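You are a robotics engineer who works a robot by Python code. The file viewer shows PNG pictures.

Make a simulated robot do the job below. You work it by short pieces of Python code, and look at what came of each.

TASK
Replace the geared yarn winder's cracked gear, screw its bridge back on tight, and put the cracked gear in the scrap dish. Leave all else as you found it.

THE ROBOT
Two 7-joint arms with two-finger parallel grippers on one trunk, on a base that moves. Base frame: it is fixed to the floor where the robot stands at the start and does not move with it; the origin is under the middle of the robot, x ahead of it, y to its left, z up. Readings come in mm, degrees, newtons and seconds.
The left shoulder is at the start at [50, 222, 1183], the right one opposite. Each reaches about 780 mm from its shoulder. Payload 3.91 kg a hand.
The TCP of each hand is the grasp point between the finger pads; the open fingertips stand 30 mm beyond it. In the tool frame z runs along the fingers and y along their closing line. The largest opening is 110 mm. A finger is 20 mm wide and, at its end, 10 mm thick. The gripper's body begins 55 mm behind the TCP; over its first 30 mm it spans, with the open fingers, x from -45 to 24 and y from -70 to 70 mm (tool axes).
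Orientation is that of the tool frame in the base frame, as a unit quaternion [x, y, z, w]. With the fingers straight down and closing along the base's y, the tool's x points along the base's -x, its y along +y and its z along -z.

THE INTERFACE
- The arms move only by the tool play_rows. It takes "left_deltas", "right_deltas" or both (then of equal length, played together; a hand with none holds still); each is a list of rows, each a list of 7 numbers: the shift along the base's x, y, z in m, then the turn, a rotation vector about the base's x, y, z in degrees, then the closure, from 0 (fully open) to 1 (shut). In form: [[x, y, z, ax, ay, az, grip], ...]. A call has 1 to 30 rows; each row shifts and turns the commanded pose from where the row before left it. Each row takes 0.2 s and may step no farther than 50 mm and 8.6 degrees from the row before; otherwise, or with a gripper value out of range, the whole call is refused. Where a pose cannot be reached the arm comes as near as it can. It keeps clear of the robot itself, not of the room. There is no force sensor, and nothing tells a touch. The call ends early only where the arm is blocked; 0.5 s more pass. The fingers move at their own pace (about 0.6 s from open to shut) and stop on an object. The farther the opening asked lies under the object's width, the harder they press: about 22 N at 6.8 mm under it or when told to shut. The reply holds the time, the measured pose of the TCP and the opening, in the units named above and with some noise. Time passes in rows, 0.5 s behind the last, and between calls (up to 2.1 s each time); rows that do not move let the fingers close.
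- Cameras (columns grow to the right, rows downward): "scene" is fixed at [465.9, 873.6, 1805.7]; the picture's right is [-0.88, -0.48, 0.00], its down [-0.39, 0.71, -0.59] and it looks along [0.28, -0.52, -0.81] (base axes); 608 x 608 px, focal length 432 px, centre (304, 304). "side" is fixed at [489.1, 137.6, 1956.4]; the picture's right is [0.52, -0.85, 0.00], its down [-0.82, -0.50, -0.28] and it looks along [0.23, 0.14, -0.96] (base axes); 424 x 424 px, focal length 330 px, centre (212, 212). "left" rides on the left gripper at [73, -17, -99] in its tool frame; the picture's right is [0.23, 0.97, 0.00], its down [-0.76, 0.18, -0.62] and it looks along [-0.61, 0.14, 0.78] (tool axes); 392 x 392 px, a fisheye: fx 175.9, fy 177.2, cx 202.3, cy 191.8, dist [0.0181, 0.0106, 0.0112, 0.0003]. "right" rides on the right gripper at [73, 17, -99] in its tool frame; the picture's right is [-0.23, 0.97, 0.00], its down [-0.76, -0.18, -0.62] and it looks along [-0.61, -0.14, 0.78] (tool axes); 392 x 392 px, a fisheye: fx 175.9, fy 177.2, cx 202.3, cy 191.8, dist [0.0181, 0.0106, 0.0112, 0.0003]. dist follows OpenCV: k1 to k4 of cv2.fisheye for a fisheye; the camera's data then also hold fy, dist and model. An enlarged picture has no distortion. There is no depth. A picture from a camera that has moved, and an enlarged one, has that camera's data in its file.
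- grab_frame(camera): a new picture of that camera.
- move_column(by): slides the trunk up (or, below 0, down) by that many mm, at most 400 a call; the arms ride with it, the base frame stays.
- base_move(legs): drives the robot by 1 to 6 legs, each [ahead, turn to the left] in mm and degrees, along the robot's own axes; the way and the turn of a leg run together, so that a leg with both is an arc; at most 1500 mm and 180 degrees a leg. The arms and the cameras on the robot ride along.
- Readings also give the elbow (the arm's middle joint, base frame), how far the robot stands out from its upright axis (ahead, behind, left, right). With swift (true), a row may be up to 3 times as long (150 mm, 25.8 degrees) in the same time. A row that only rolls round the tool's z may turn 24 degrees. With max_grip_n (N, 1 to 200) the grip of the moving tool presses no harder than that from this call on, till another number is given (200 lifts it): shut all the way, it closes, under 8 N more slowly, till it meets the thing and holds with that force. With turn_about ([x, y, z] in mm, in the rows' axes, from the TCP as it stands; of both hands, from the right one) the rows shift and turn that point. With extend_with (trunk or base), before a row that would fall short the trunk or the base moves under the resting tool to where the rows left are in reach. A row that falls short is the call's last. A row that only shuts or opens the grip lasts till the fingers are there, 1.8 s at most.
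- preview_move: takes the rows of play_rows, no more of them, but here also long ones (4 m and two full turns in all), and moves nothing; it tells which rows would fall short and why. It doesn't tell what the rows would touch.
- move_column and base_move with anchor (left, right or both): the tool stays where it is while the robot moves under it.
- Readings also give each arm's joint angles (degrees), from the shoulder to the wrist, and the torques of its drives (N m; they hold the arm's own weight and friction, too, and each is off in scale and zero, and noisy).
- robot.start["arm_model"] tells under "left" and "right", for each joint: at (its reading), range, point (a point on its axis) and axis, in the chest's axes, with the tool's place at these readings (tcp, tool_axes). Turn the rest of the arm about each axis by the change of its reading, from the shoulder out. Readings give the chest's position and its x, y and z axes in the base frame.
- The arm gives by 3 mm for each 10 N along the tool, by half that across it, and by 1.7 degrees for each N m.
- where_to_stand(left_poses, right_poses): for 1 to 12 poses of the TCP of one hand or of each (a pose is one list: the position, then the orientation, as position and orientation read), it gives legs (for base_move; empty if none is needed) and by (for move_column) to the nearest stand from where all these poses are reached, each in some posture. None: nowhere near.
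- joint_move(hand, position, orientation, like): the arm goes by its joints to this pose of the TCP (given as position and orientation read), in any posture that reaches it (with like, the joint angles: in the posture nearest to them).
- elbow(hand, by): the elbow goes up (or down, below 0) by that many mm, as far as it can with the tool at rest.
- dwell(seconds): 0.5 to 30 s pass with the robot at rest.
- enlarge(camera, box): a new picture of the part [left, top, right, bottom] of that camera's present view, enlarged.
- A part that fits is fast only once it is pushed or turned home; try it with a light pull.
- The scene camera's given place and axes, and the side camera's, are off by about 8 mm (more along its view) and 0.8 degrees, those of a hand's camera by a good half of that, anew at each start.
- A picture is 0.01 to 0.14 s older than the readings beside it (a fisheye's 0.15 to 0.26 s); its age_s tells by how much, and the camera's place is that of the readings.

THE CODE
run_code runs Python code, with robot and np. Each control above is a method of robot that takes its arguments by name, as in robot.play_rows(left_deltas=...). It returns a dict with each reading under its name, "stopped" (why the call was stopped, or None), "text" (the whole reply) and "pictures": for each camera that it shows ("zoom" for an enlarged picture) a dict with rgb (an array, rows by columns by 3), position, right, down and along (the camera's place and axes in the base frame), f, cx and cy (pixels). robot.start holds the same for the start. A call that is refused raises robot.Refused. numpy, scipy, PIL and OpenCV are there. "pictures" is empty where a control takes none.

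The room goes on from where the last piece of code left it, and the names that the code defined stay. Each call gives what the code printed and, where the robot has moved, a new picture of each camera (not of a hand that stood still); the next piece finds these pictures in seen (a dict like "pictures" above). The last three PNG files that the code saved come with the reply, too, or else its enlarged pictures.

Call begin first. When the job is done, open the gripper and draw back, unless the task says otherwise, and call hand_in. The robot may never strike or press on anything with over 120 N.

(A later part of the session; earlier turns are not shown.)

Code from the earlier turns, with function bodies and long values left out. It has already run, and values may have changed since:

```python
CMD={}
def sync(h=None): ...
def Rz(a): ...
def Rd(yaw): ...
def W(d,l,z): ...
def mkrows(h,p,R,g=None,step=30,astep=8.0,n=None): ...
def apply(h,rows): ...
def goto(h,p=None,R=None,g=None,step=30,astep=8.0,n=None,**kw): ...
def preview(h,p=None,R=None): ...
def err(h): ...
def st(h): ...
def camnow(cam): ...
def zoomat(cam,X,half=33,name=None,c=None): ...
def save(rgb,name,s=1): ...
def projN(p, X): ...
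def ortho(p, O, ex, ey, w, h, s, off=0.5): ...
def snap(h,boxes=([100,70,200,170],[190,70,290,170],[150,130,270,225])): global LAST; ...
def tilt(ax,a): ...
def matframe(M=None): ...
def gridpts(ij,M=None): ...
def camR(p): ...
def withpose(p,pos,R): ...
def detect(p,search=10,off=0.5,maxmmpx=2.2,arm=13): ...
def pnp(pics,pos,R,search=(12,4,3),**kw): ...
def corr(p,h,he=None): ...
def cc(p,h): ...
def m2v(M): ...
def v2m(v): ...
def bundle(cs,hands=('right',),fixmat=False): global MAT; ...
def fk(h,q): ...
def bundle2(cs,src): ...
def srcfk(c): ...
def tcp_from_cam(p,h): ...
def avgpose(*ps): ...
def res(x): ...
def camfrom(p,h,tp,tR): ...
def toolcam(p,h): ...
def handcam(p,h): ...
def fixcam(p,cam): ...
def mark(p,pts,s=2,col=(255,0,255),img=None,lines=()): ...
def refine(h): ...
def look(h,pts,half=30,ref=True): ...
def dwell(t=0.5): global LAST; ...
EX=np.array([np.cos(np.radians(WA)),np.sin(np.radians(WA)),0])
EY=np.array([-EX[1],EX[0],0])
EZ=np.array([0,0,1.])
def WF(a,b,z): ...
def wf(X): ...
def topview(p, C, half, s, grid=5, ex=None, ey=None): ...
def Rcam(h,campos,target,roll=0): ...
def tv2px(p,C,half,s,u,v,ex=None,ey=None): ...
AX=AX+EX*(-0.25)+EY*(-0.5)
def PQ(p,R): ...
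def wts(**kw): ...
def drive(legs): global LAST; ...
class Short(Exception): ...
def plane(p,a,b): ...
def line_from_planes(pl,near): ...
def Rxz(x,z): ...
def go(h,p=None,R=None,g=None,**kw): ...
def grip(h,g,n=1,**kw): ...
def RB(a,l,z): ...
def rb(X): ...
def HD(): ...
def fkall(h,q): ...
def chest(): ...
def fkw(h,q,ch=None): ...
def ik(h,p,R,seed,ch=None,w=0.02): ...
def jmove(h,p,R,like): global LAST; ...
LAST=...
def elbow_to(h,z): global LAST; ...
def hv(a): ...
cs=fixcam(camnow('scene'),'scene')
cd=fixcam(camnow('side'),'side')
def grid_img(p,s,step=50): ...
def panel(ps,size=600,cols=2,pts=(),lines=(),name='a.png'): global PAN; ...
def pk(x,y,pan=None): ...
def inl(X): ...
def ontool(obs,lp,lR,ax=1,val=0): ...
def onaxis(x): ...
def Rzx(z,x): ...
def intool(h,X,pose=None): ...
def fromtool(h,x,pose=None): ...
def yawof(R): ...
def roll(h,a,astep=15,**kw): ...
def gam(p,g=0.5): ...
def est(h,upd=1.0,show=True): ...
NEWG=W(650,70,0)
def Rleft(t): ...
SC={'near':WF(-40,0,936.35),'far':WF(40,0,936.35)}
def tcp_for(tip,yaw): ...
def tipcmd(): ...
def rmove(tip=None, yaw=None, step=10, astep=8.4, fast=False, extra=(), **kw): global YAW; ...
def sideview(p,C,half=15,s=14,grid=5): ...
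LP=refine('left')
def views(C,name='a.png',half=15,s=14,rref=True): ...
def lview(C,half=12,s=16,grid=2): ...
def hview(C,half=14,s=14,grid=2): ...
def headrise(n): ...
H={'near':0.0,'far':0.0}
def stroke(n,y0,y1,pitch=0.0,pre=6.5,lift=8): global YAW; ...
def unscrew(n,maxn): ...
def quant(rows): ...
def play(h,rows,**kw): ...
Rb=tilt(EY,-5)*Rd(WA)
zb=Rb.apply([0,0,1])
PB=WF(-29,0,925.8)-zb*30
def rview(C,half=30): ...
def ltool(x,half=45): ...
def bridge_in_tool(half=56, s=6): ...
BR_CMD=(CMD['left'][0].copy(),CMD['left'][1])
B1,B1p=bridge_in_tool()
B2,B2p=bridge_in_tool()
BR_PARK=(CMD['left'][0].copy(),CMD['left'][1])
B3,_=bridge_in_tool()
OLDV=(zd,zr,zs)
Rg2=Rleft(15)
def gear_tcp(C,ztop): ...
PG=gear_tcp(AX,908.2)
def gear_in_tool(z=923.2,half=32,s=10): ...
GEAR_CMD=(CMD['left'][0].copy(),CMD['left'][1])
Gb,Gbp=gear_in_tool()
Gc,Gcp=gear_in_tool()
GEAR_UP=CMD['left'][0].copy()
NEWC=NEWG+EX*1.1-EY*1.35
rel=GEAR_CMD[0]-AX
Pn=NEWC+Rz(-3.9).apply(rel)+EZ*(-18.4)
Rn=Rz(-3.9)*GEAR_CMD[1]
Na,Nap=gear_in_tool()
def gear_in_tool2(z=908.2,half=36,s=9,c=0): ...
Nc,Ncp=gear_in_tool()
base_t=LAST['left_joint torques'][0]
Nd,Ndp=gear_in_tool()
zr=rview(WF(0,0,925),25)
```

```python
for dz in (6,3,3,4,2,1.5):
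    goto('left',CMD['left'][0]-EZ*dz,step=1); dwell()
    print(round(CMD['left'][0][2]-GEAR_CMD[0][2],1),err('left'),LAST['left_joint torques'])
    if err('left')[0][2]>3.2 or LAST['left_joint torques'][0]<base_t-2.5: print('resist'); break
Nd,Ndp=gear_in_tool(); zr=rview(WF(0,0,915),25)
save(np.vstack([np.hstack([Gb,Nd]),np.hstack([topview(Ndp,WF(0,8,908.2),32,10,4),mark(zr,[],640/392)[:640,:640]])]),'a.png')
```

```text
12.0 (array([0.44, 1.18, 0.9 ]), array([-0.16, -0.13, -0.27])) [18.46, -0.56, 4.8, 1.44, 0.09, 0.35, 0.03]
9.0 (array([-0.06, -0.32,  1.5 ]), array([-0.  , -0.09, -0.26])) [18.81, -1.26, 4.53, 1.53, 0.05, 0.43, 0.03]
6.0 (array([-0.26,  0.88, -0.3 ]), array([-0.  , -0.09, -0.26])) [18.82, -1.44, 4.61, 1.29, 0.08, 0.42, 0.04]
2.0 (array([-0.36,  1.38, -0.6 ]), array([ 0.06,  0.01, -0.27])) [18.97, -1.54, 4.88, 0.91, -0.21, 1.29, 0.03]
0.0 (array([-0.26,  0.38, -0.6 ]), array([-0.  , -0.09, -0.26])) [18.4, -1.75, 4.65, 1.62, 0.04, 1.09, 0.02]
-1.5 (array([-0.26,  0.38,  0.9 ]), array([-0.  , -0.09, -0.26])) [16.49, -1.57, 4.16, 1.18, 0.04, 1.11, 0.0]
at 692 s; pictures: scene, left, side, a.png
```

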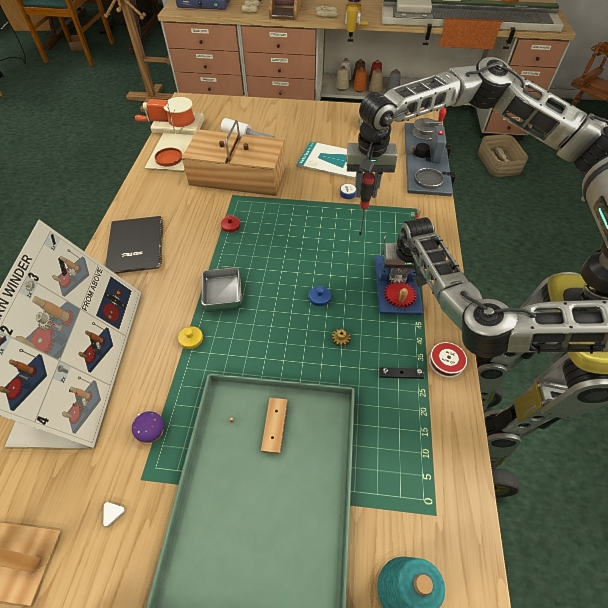

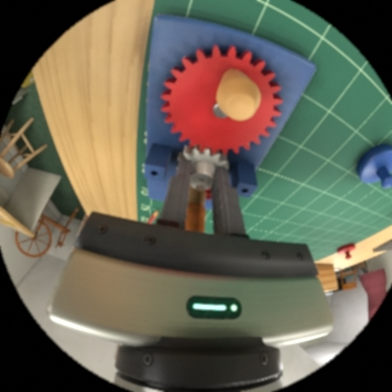

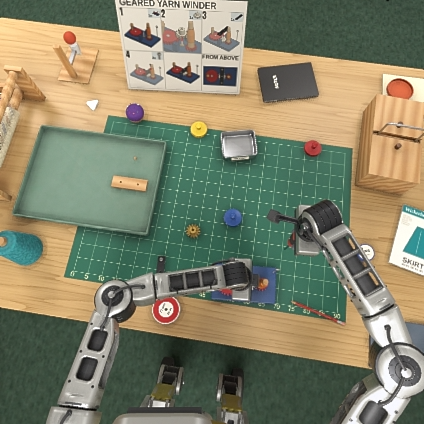

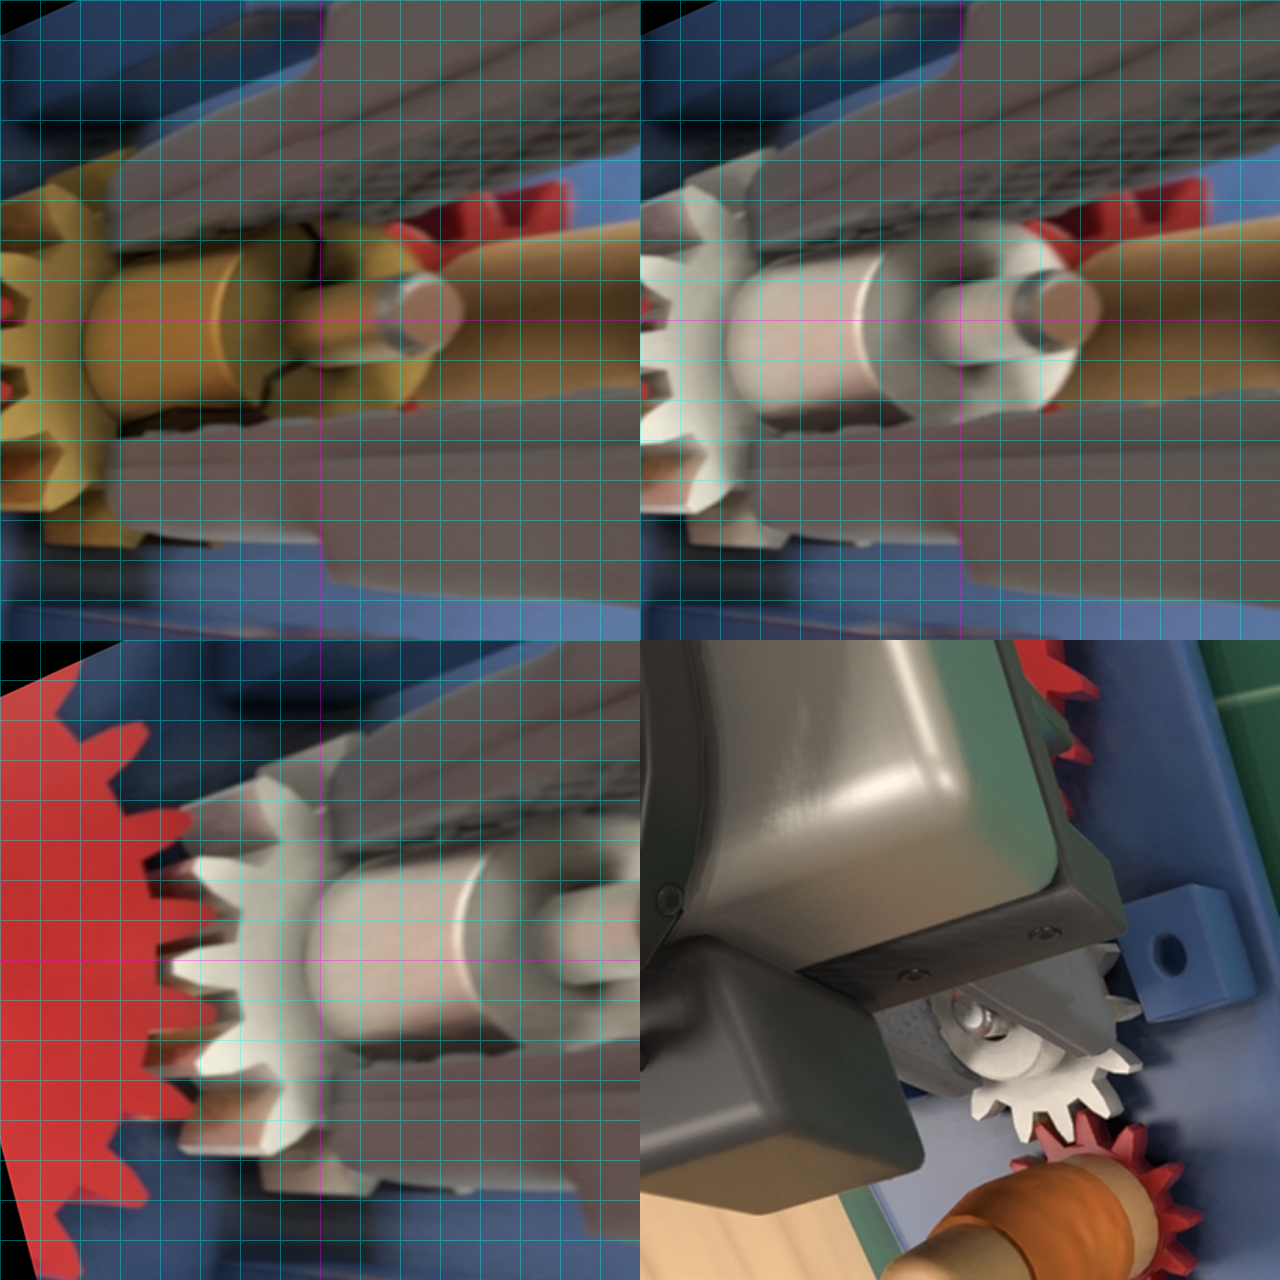

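```python
goto('left',GEAR_CMD[0]-EZ*0.3+EY*0.4); grip('left',1-29.5/110,2)
goto('left',CMD['left'][0]+EZ*30,step=4); goto('left',CMD['left'][0]+EZ*50+EY*25,step=12)
goto('left',BR_PARK[0]+EZ*130,step=20); goto('left',BR_PARK[0]+EZ*80,BR_PARK[1],g=1-38/110,step=15); dwell()
zd=fixcam(zoomat('side',WF(0,0,915),18,c=cd),'side'); zr=rview(WF(0,0,915),25); zs=fixcam(zoomat('scene',WF(0,0,915),22,c=cs),'scene')
save(np.vstack([np.hstack([topview(p,WF(0,0,908.2),52,5,10) for p in v]) for v in (OLDV,(zd,zr,zs))]),'a.png')
goto('left',BR_PARK[0]-zb*25+EZ*0.8,step=10); goto('left',BR_PARK[0]+EZ*0.8,step=4); dwell(); st('left')
B5,_=bridge_in_tool(); save(np.hstack([B3,B5]),'b.png')
```

```text
left pos [464.7 325.3 911.1] dl [552.72 127.53 911.1 ] err [-0.46 -0.12  0.5 ] [ 0.06 -0.07 -0.2 ] open 38.2 q [68.9, 45.0, -91.1, 109.7, 65.3, -78.6, 71.4] tq [13.8, 1.49, 3.9, 1.54, 0.06, 0.21, 0.02]
at 707 s; pictures: scene, left, side, a.png, b.png
```

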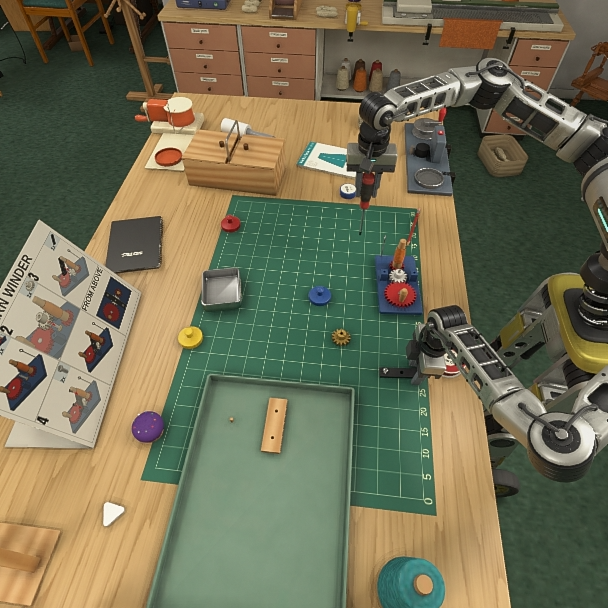

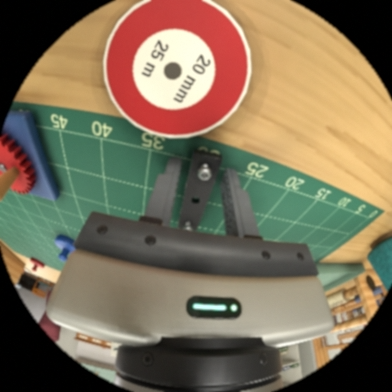

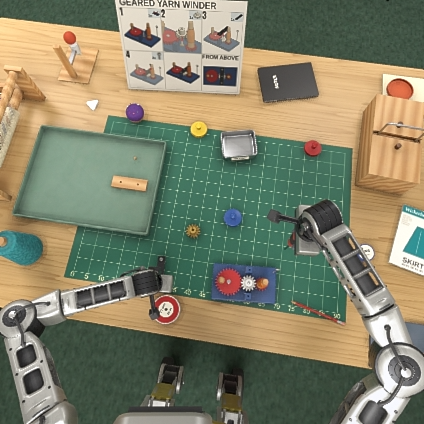

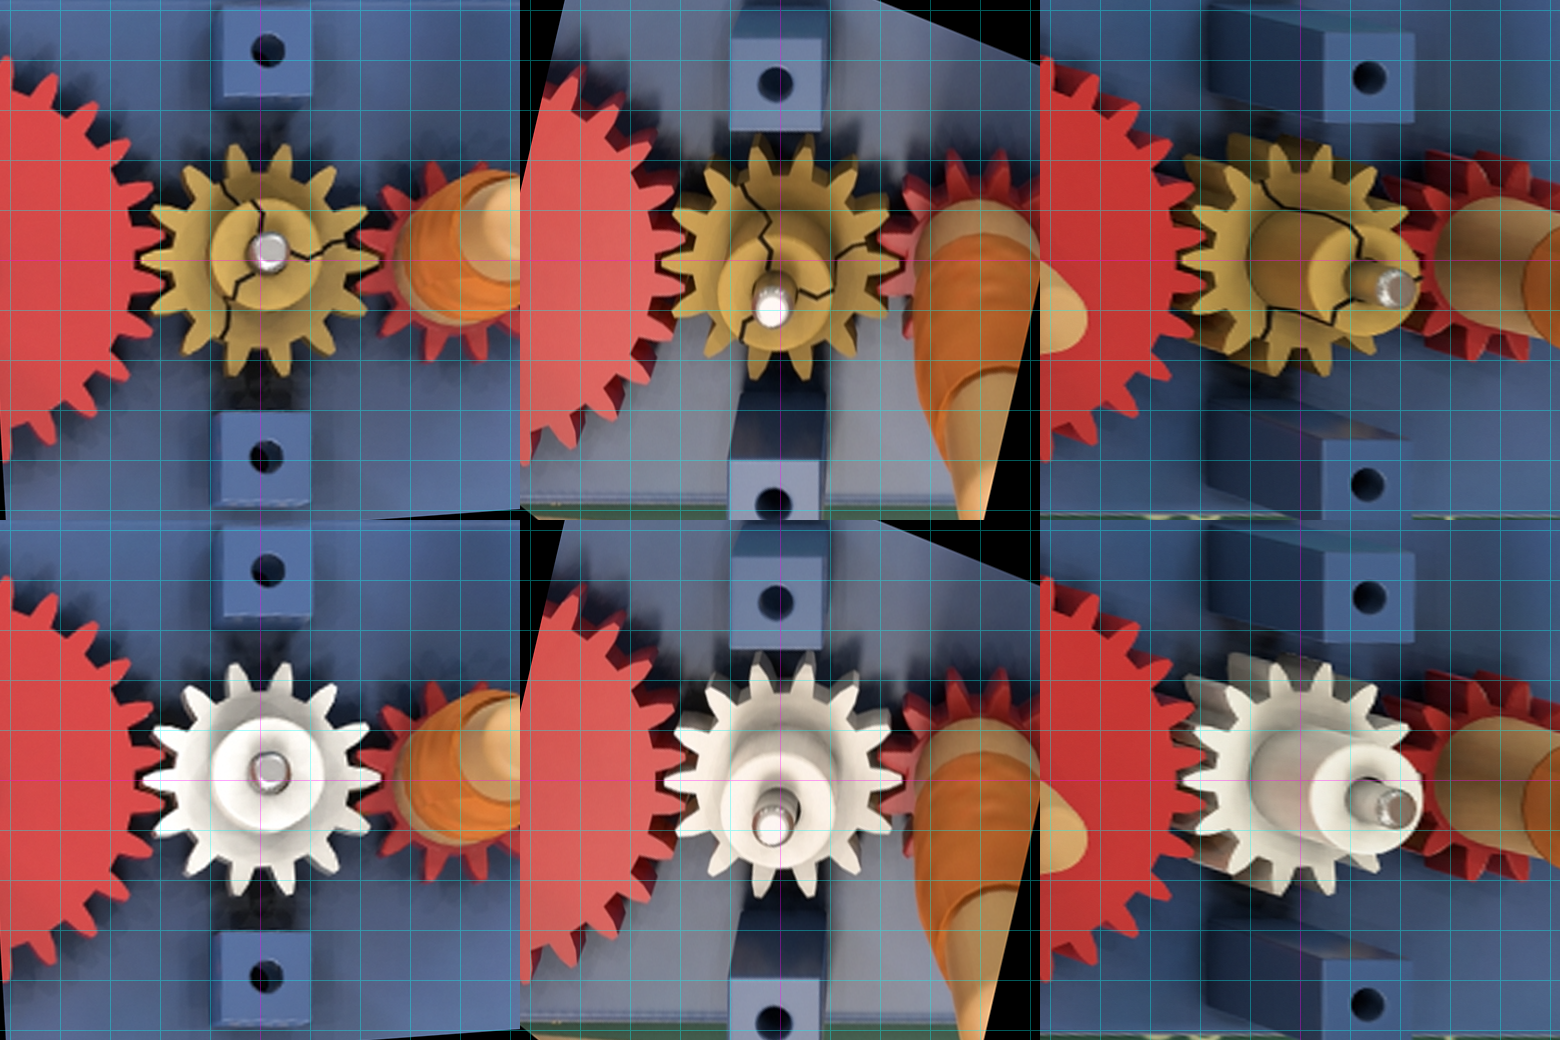

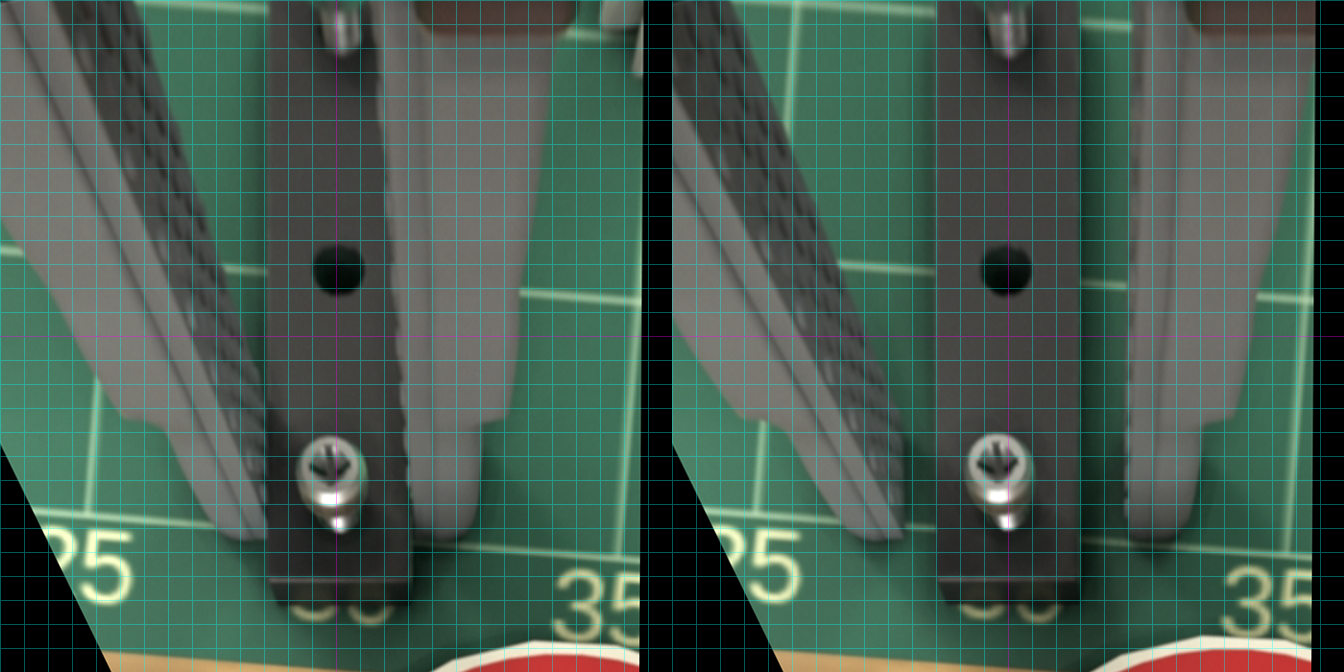

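```python
goto('left',CMD['left'][0]+EY*0.6); grip('left',1.0,2); dwell(); st('left')
B6,_=bridge_in_tool()
goto('left',CMD['left'][0]+EZ*10,step=1.5); goto('left',np.array([*CMD['left'][0][:2],BR_CMD[0][2]+55]),step=10)
goto('left',BR_CMD[0]+EZ*55+EY*10,step=12); goto('left',BR_CMD[0]+EZ*55,step=3); dwell()
B7,B7p=bridge_in_tool()
save(np.vstack([np.hstack([B1,B6]),np.hstack([B2,B7])]),'a.png'); st('left')
```

```text
left pos [463.6 325.4 910.7] dl [551.74 128.04 910.7 ] err [-1.26 -0.52  0.1 ] [-0.04 -0.22  0.16] open 23.7 q [68.8, 45.1, -91.0, 109.7, 65.3, -78.5, 71.7] tq [13.52, 1.68, 3.88, 1.59, -0.07, 0.07, 0.01]
left pos [ 578.5   70.1 1009.7] dl [ 562.64 -151.71 1009.7 ] err [-0.36  1.48 -1.1 ] [ 0.08 -0.19  0.16] open 23.7 q [80.5, -6.1, -86.2, 77.5, 74.6, -92.4, 87.2] tq [18.84, -1.04, 5.05, 1.13, -0.04, 0.08, 0.02]
at 719 s; pictures: scene, left, side, a.png
```

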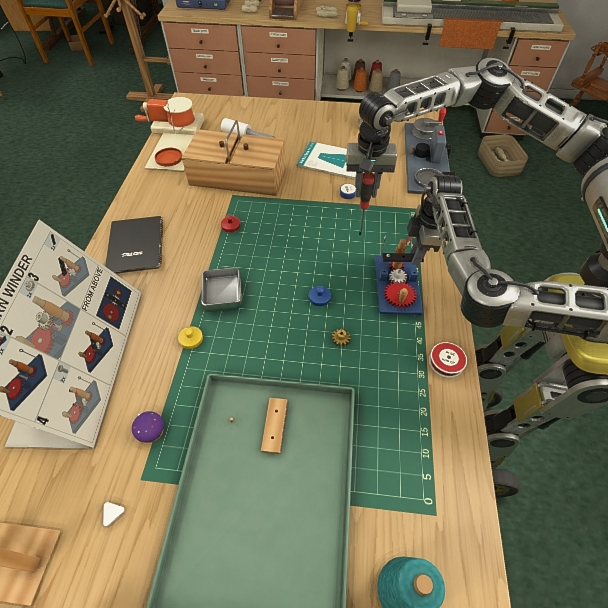

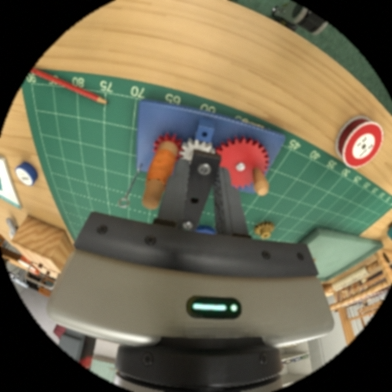

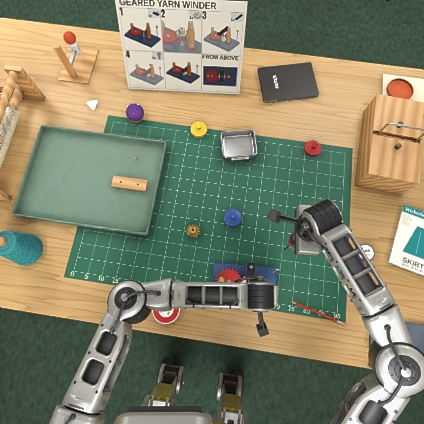

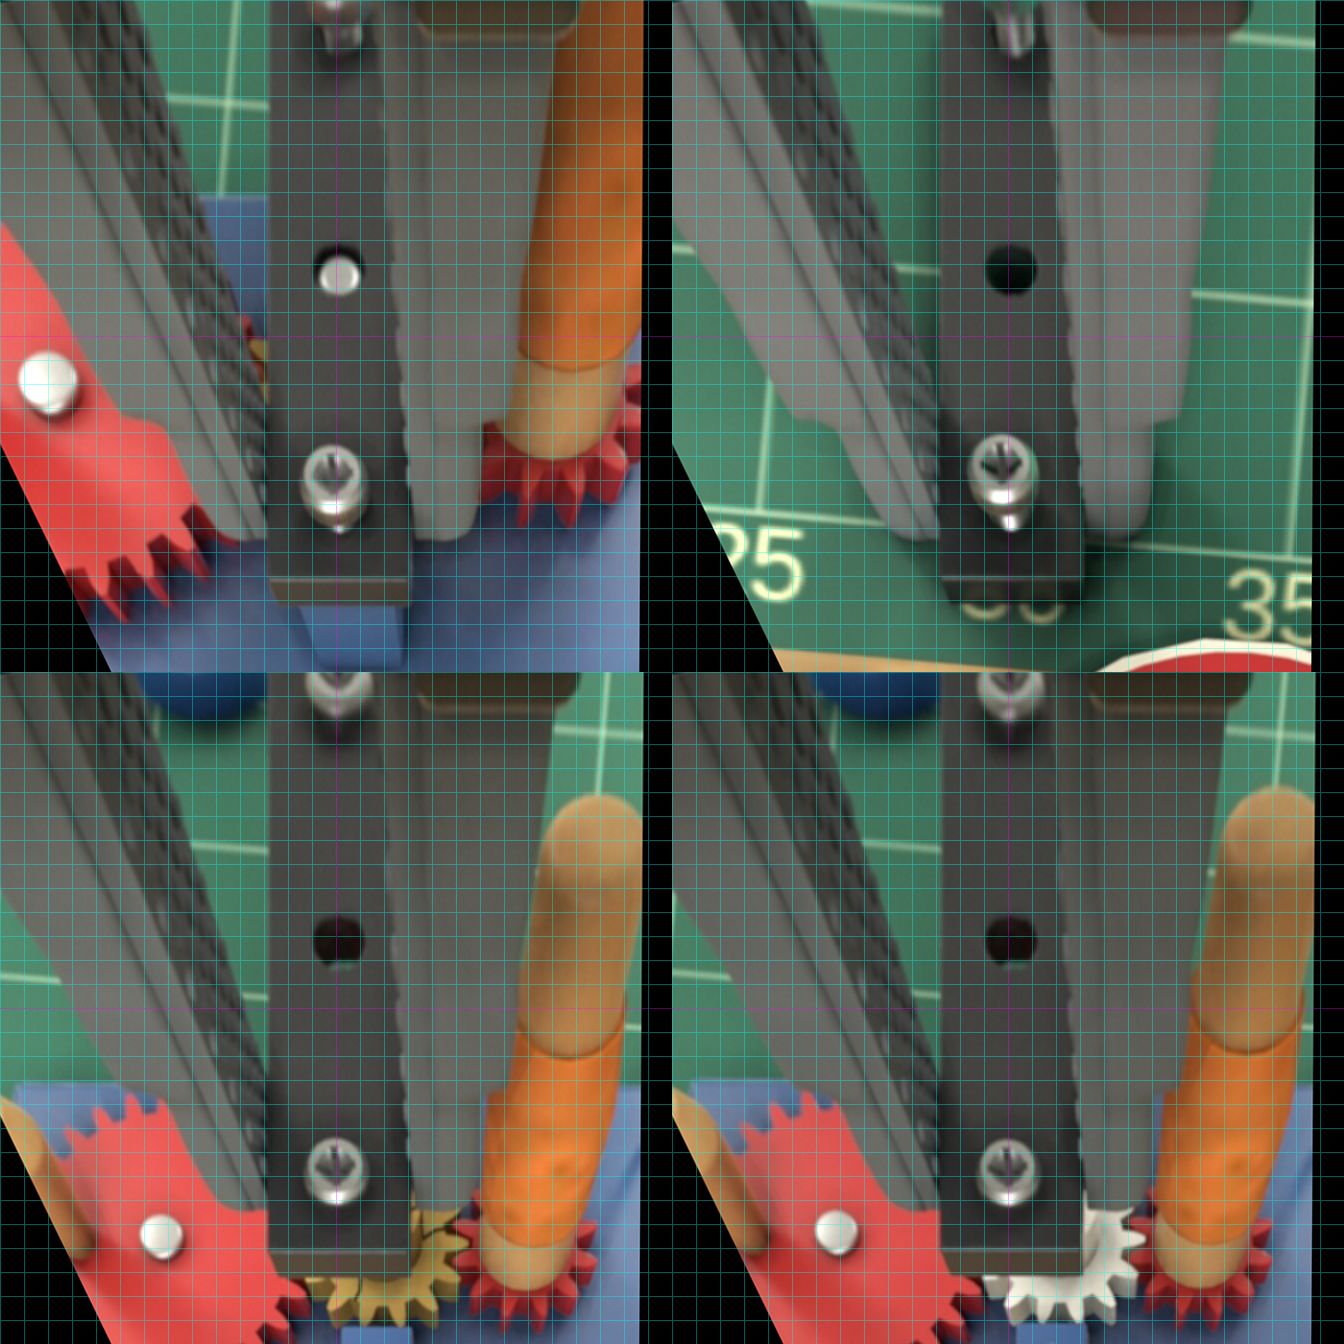

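```python
goto('left',BR_CMD[0]+EZ*9-EY*0.4,step=5); dwell(1.0); st('left')
def bridge_check(dz):
    zr=rview(WF(10,0,930),22); zs=fixcam(zoomat('scene',WF(0,0,930),24,c=cs),'scene')
    p=ltool([0,0,25],55); pw=camfrom(p,'left',PB+EZ*dz,Rb)
    return [topview(zr,WF(15,0,932+dz),40,7,5),topview(zs,WF(15,0,932+dz),40,7,5),topview(pw,WF(-20,0,925),40,7,5)]
c9=bridge_check(9)
ref=[topview(OLDV[1],WF(15,0,925),40,7,5),topview(OLDV[2],WF(15,0,925),40,7,5),topview(B1p,WF(-20,0,925),40,7,5)]
save(np.vstack([np.hstack(c9),np.hstack(ref)]),'a.png')
```

```text
left pos [579.4  67.9 964.4] dl [ 562.65 -154.09  964.4 ] err [ 0.34 -0.32 -0.4 ] [ 0.08 -0.19  0.16] open 23.7 q [76.3, -6.6, -90.2, 75.1, 71.4, -87.6, 86.6] tq [18.23, -1.45, 4.54, 1.38, -0.03, 0.1, 0.04]
at 722 s; pictures: scene, left, side, a.png
```

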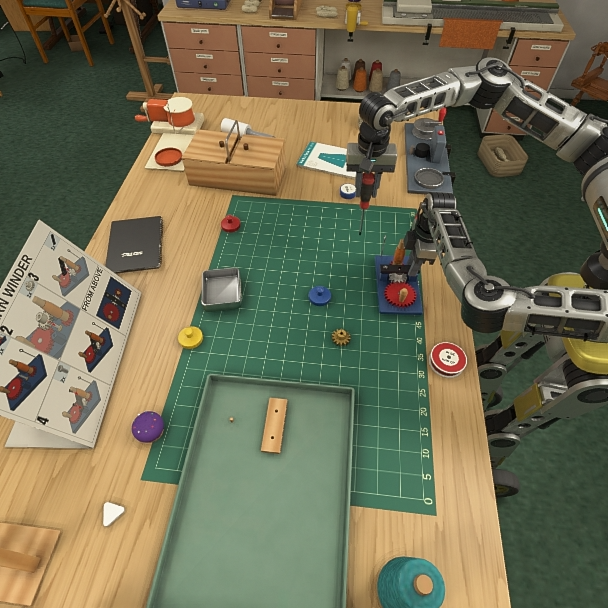

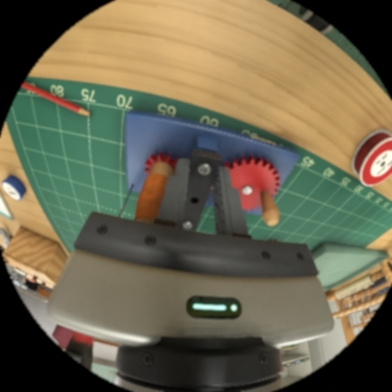

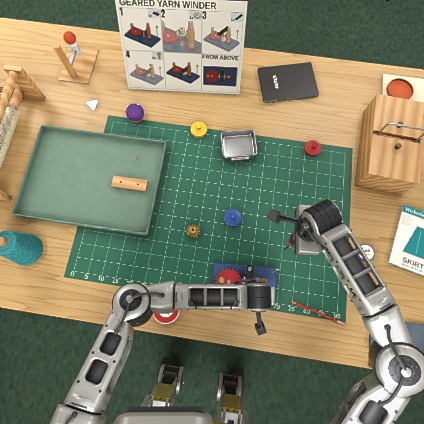

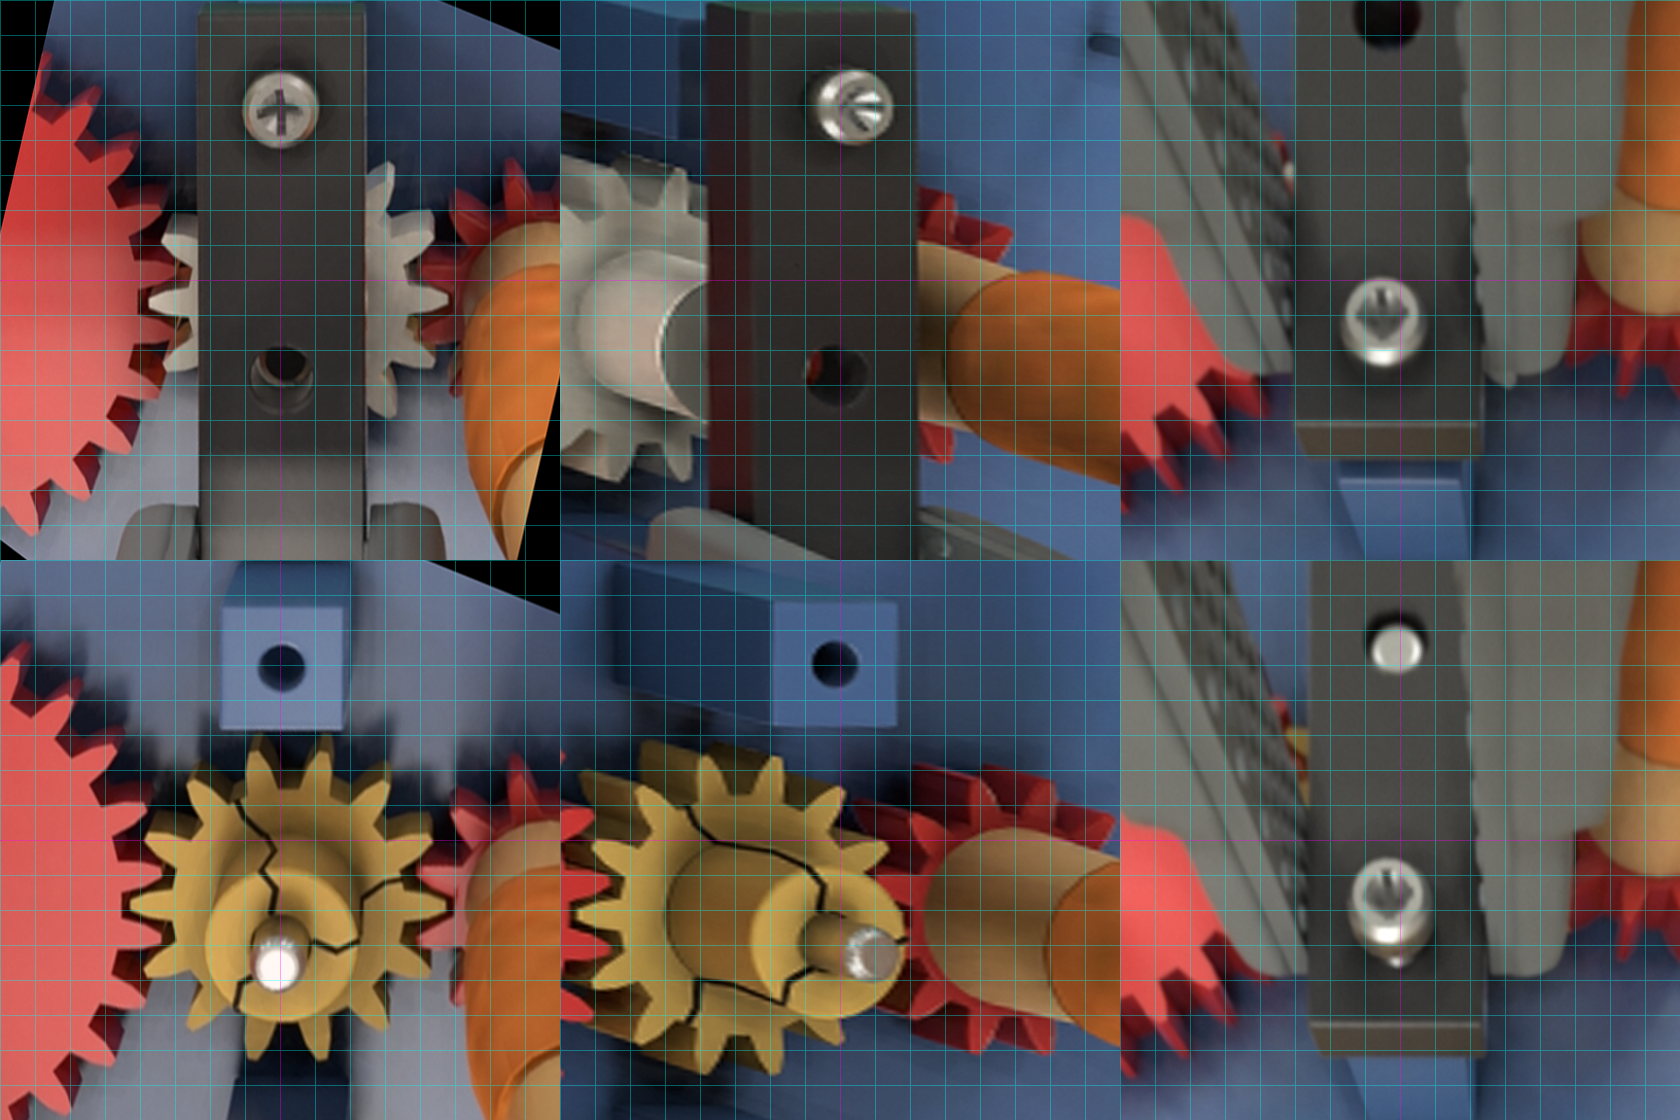

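```python
goto('left',CMD['left'][0]-EX*1.2+EY*0.1); dwell(); rows=[np.hstack(bridge_check(9))]
base_t=LAST['left_joint torques'][0]; z0=CMD['left'][0].copy()
for dz in (7,5.5,4):
    goto('left',z0+EZ*(dz-9),step=0.8); dwell(); print(dz,err('left'),LAST['left_joint torques'])
    if LAST['left_joint torques'][0]<base_t-2.0: print('resist'); break
rows.append(np.hstack(bridge_check(dz)))
save(np.vstack(rows),'a.png')
```

```text
7 (array([-0.96,  0.28, -1.2 ]), array([ 0.08, -0.19,  0.16])) [18.05, -1.16, 4.82, 1.39, -0.04, 0.06, 0.03]
5.5 (array([ 0.44, -0.12, -0.1 ]), array([ 0.08, -0.19,  0.16])) [18.05, -1.42, 4.67, 1.48, -0.04, 0.06, 0.04]
4 (array([-0.16, -0.12, -1.2 ]), array([ 0.18, -0.17,  0.28])) [17.28, -1.65, 4.54, 1.43, -0.05, 0.1, 0.0]
at 727 s; pictures: scene, left, side, a.png
```

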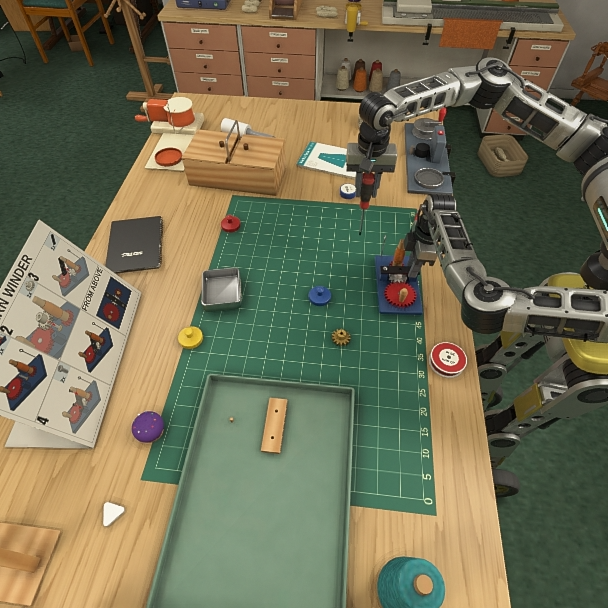

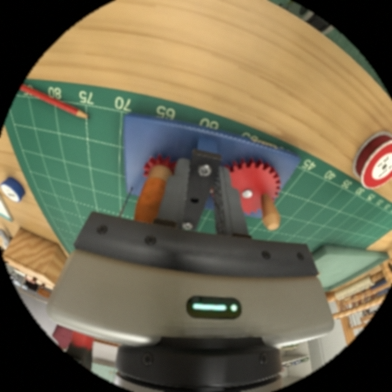

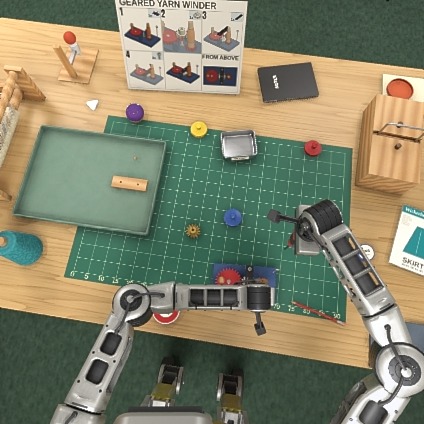

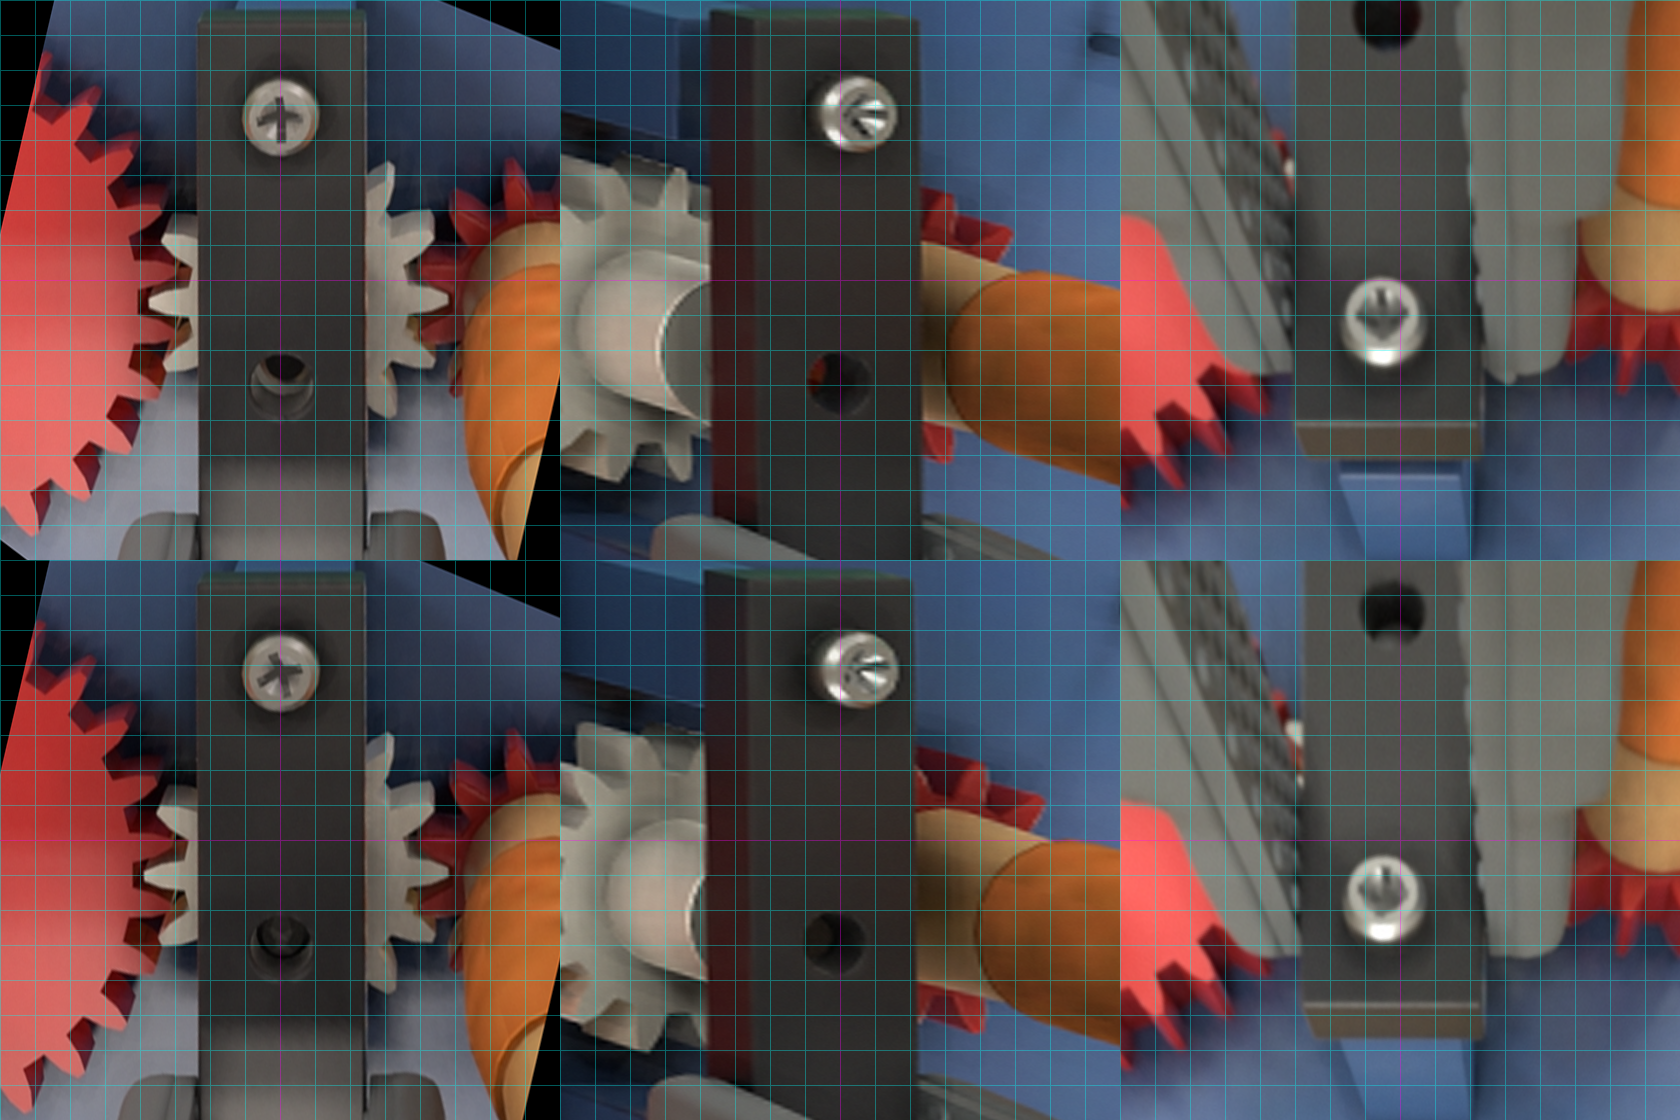

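```python
for dz in (2.5,1,0,-0.8):
    goto('left',z0+EZ*(dz-9),step=0.8); dwell(); print(dz,err('left'),LAST['left_joint torques'])
    if LAST['left_joint torques'][0]<base_t-2.6: print('resist'); break
rows=[np.hstack(bridge_check(0))]
zs=fixcam(zoomat('scene',WF(0,0,925),26,c=cs),'scene')
save(rows[0],'a.png'); save(zs['rgb'],'b.png',1.3)
```

```text
2.5 (array([ 0.94,  0.38, -0.9 ]), array([ 0.15, -0.05,  0.28])) [18.4, -1.76, 4.53, 1.47, -0.04, 0.1, 0.04]
1 (array([ 0.94, -0.22, -1.  ]), array([ 0.15, -0.05,  0.28])) [17.57, -1.81, 4.65, 1.49, -0.04, 0.1, 0.05]
0 (array([ 0.94, -0.32, -0.2 ]), array([ 0.24, -0.39,  0.28])) [17.38, -1.29, 4.49, 1.46, 0.06, 0.11, 0.03]
-0.8 (array([-1.86,  1.08,  1.1 ]), array([ 0.26, -0.51,  0.41])) [16.01, -1.27, 3.73, 1.13, 0.09, 0.21, 0.05]
at 732 s; pictures: scene, left, side, a.png, b.png
```

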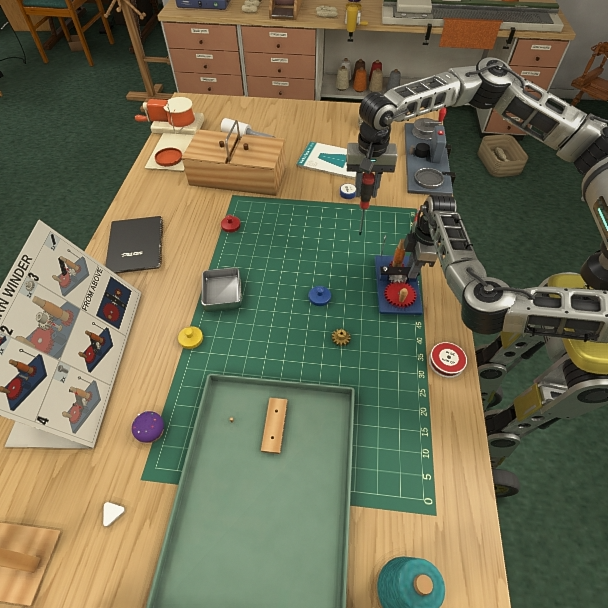

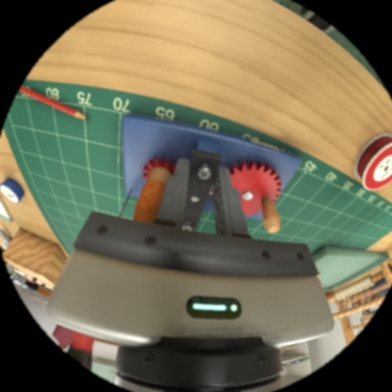

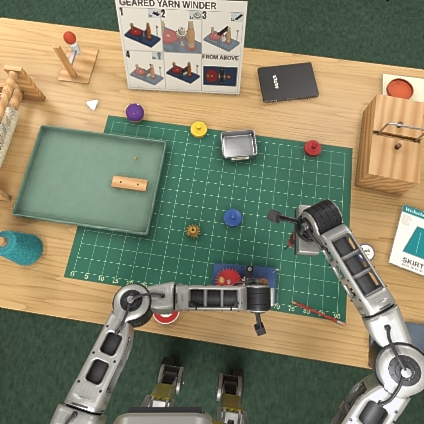

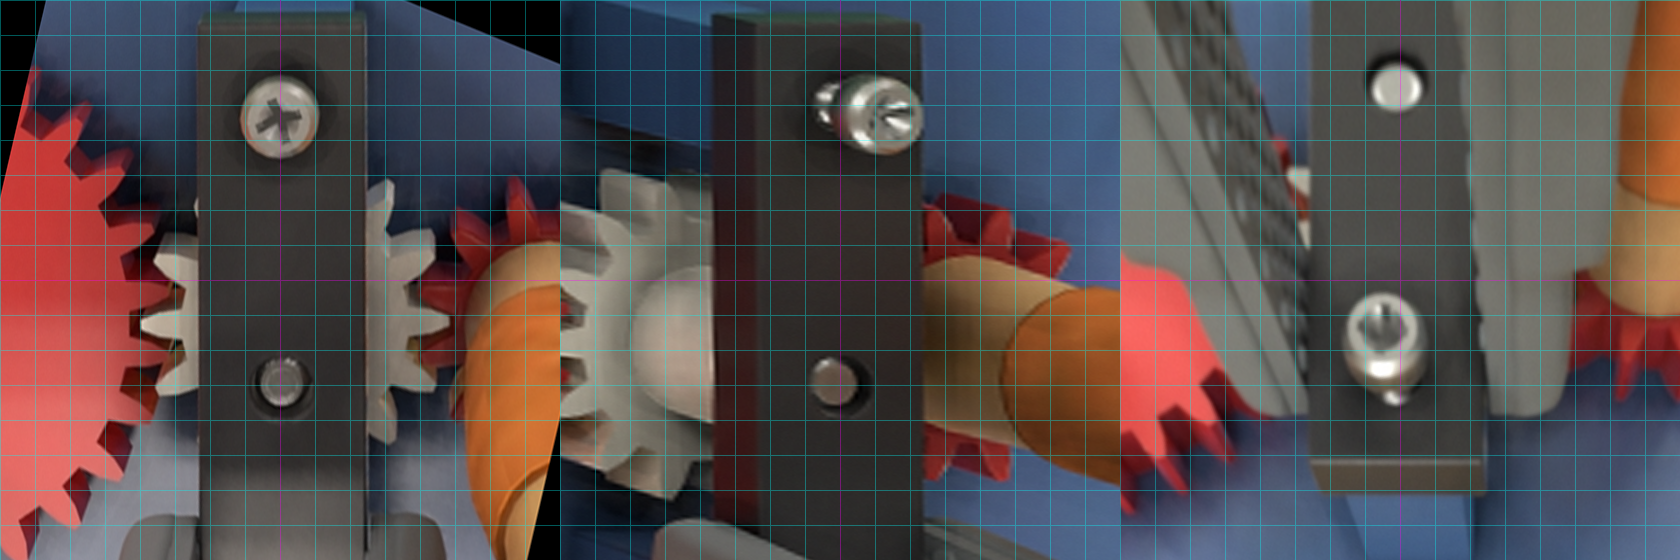

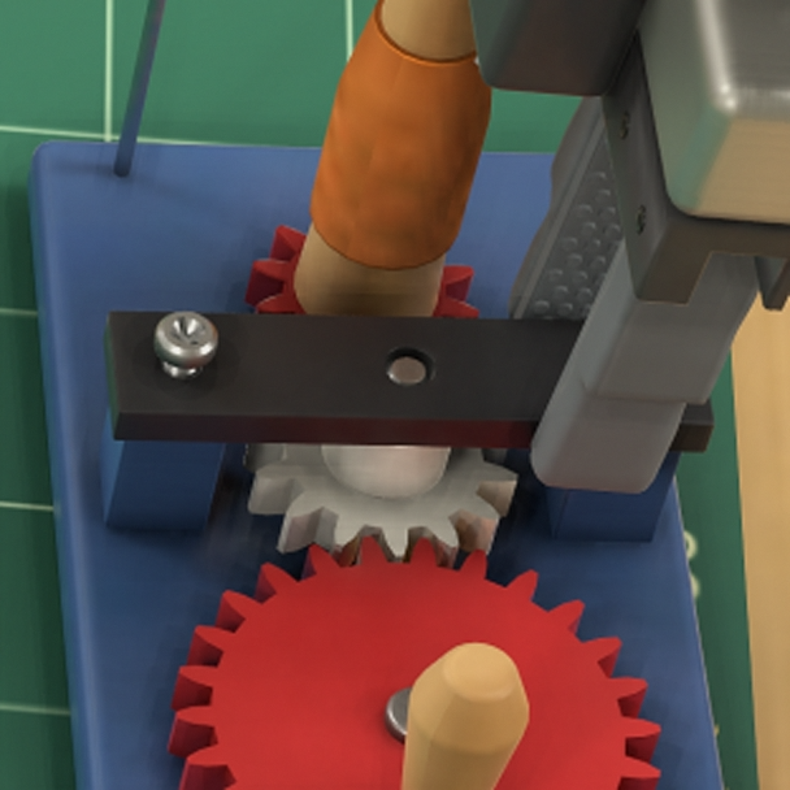

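```python
goto('left',CMD['left'][0]+EZ*0.6); grip('left',1-35/110,2)
goto('left',CMD['left'][0]-zb*25,step=5); goto('left',PB-zb*90,step=12); go('left',WF(-45,60,1060),step=15)
go('left',WF(-20,120,1060),Rleft(20),step=15); go('left',WF(0,150,1040),Rleft(45),g=0,step=15); go('left',WF(0,125,1010),step=10); dwell(1.0)
LPold=LP; LP=refine('left'); print(LP[0]-LPold[0],LP[2])
ims=[]
for n in ('far','near'):
    h,dx,m,im=headrise(n); print(n,h,dx,m); ims.append(im); H[n]=h
zd=fixcam(zoomat('side',WF(0,0,935),18,c=cd),'side')
tv=[topview(rview(SC[n],12),SC[n]+EZ*H[n],8,24,0) for n in ('far','near')]
save(np.vstack([np.hstack(ims),np.hstack(tv)]),'a.png'); save(topview(zd,WF(0,0,932),56,7,10),'b.png')
```

```text
[-0.32 -1.98  0.47] 12
far 3.9166666666666665 -0.16666666666666666 0.9364354014396667
near 3.8333333333333335 -0.25 0.8497293591499329
at 743 s; pictures: scene, left, side, a.png, b.png
```

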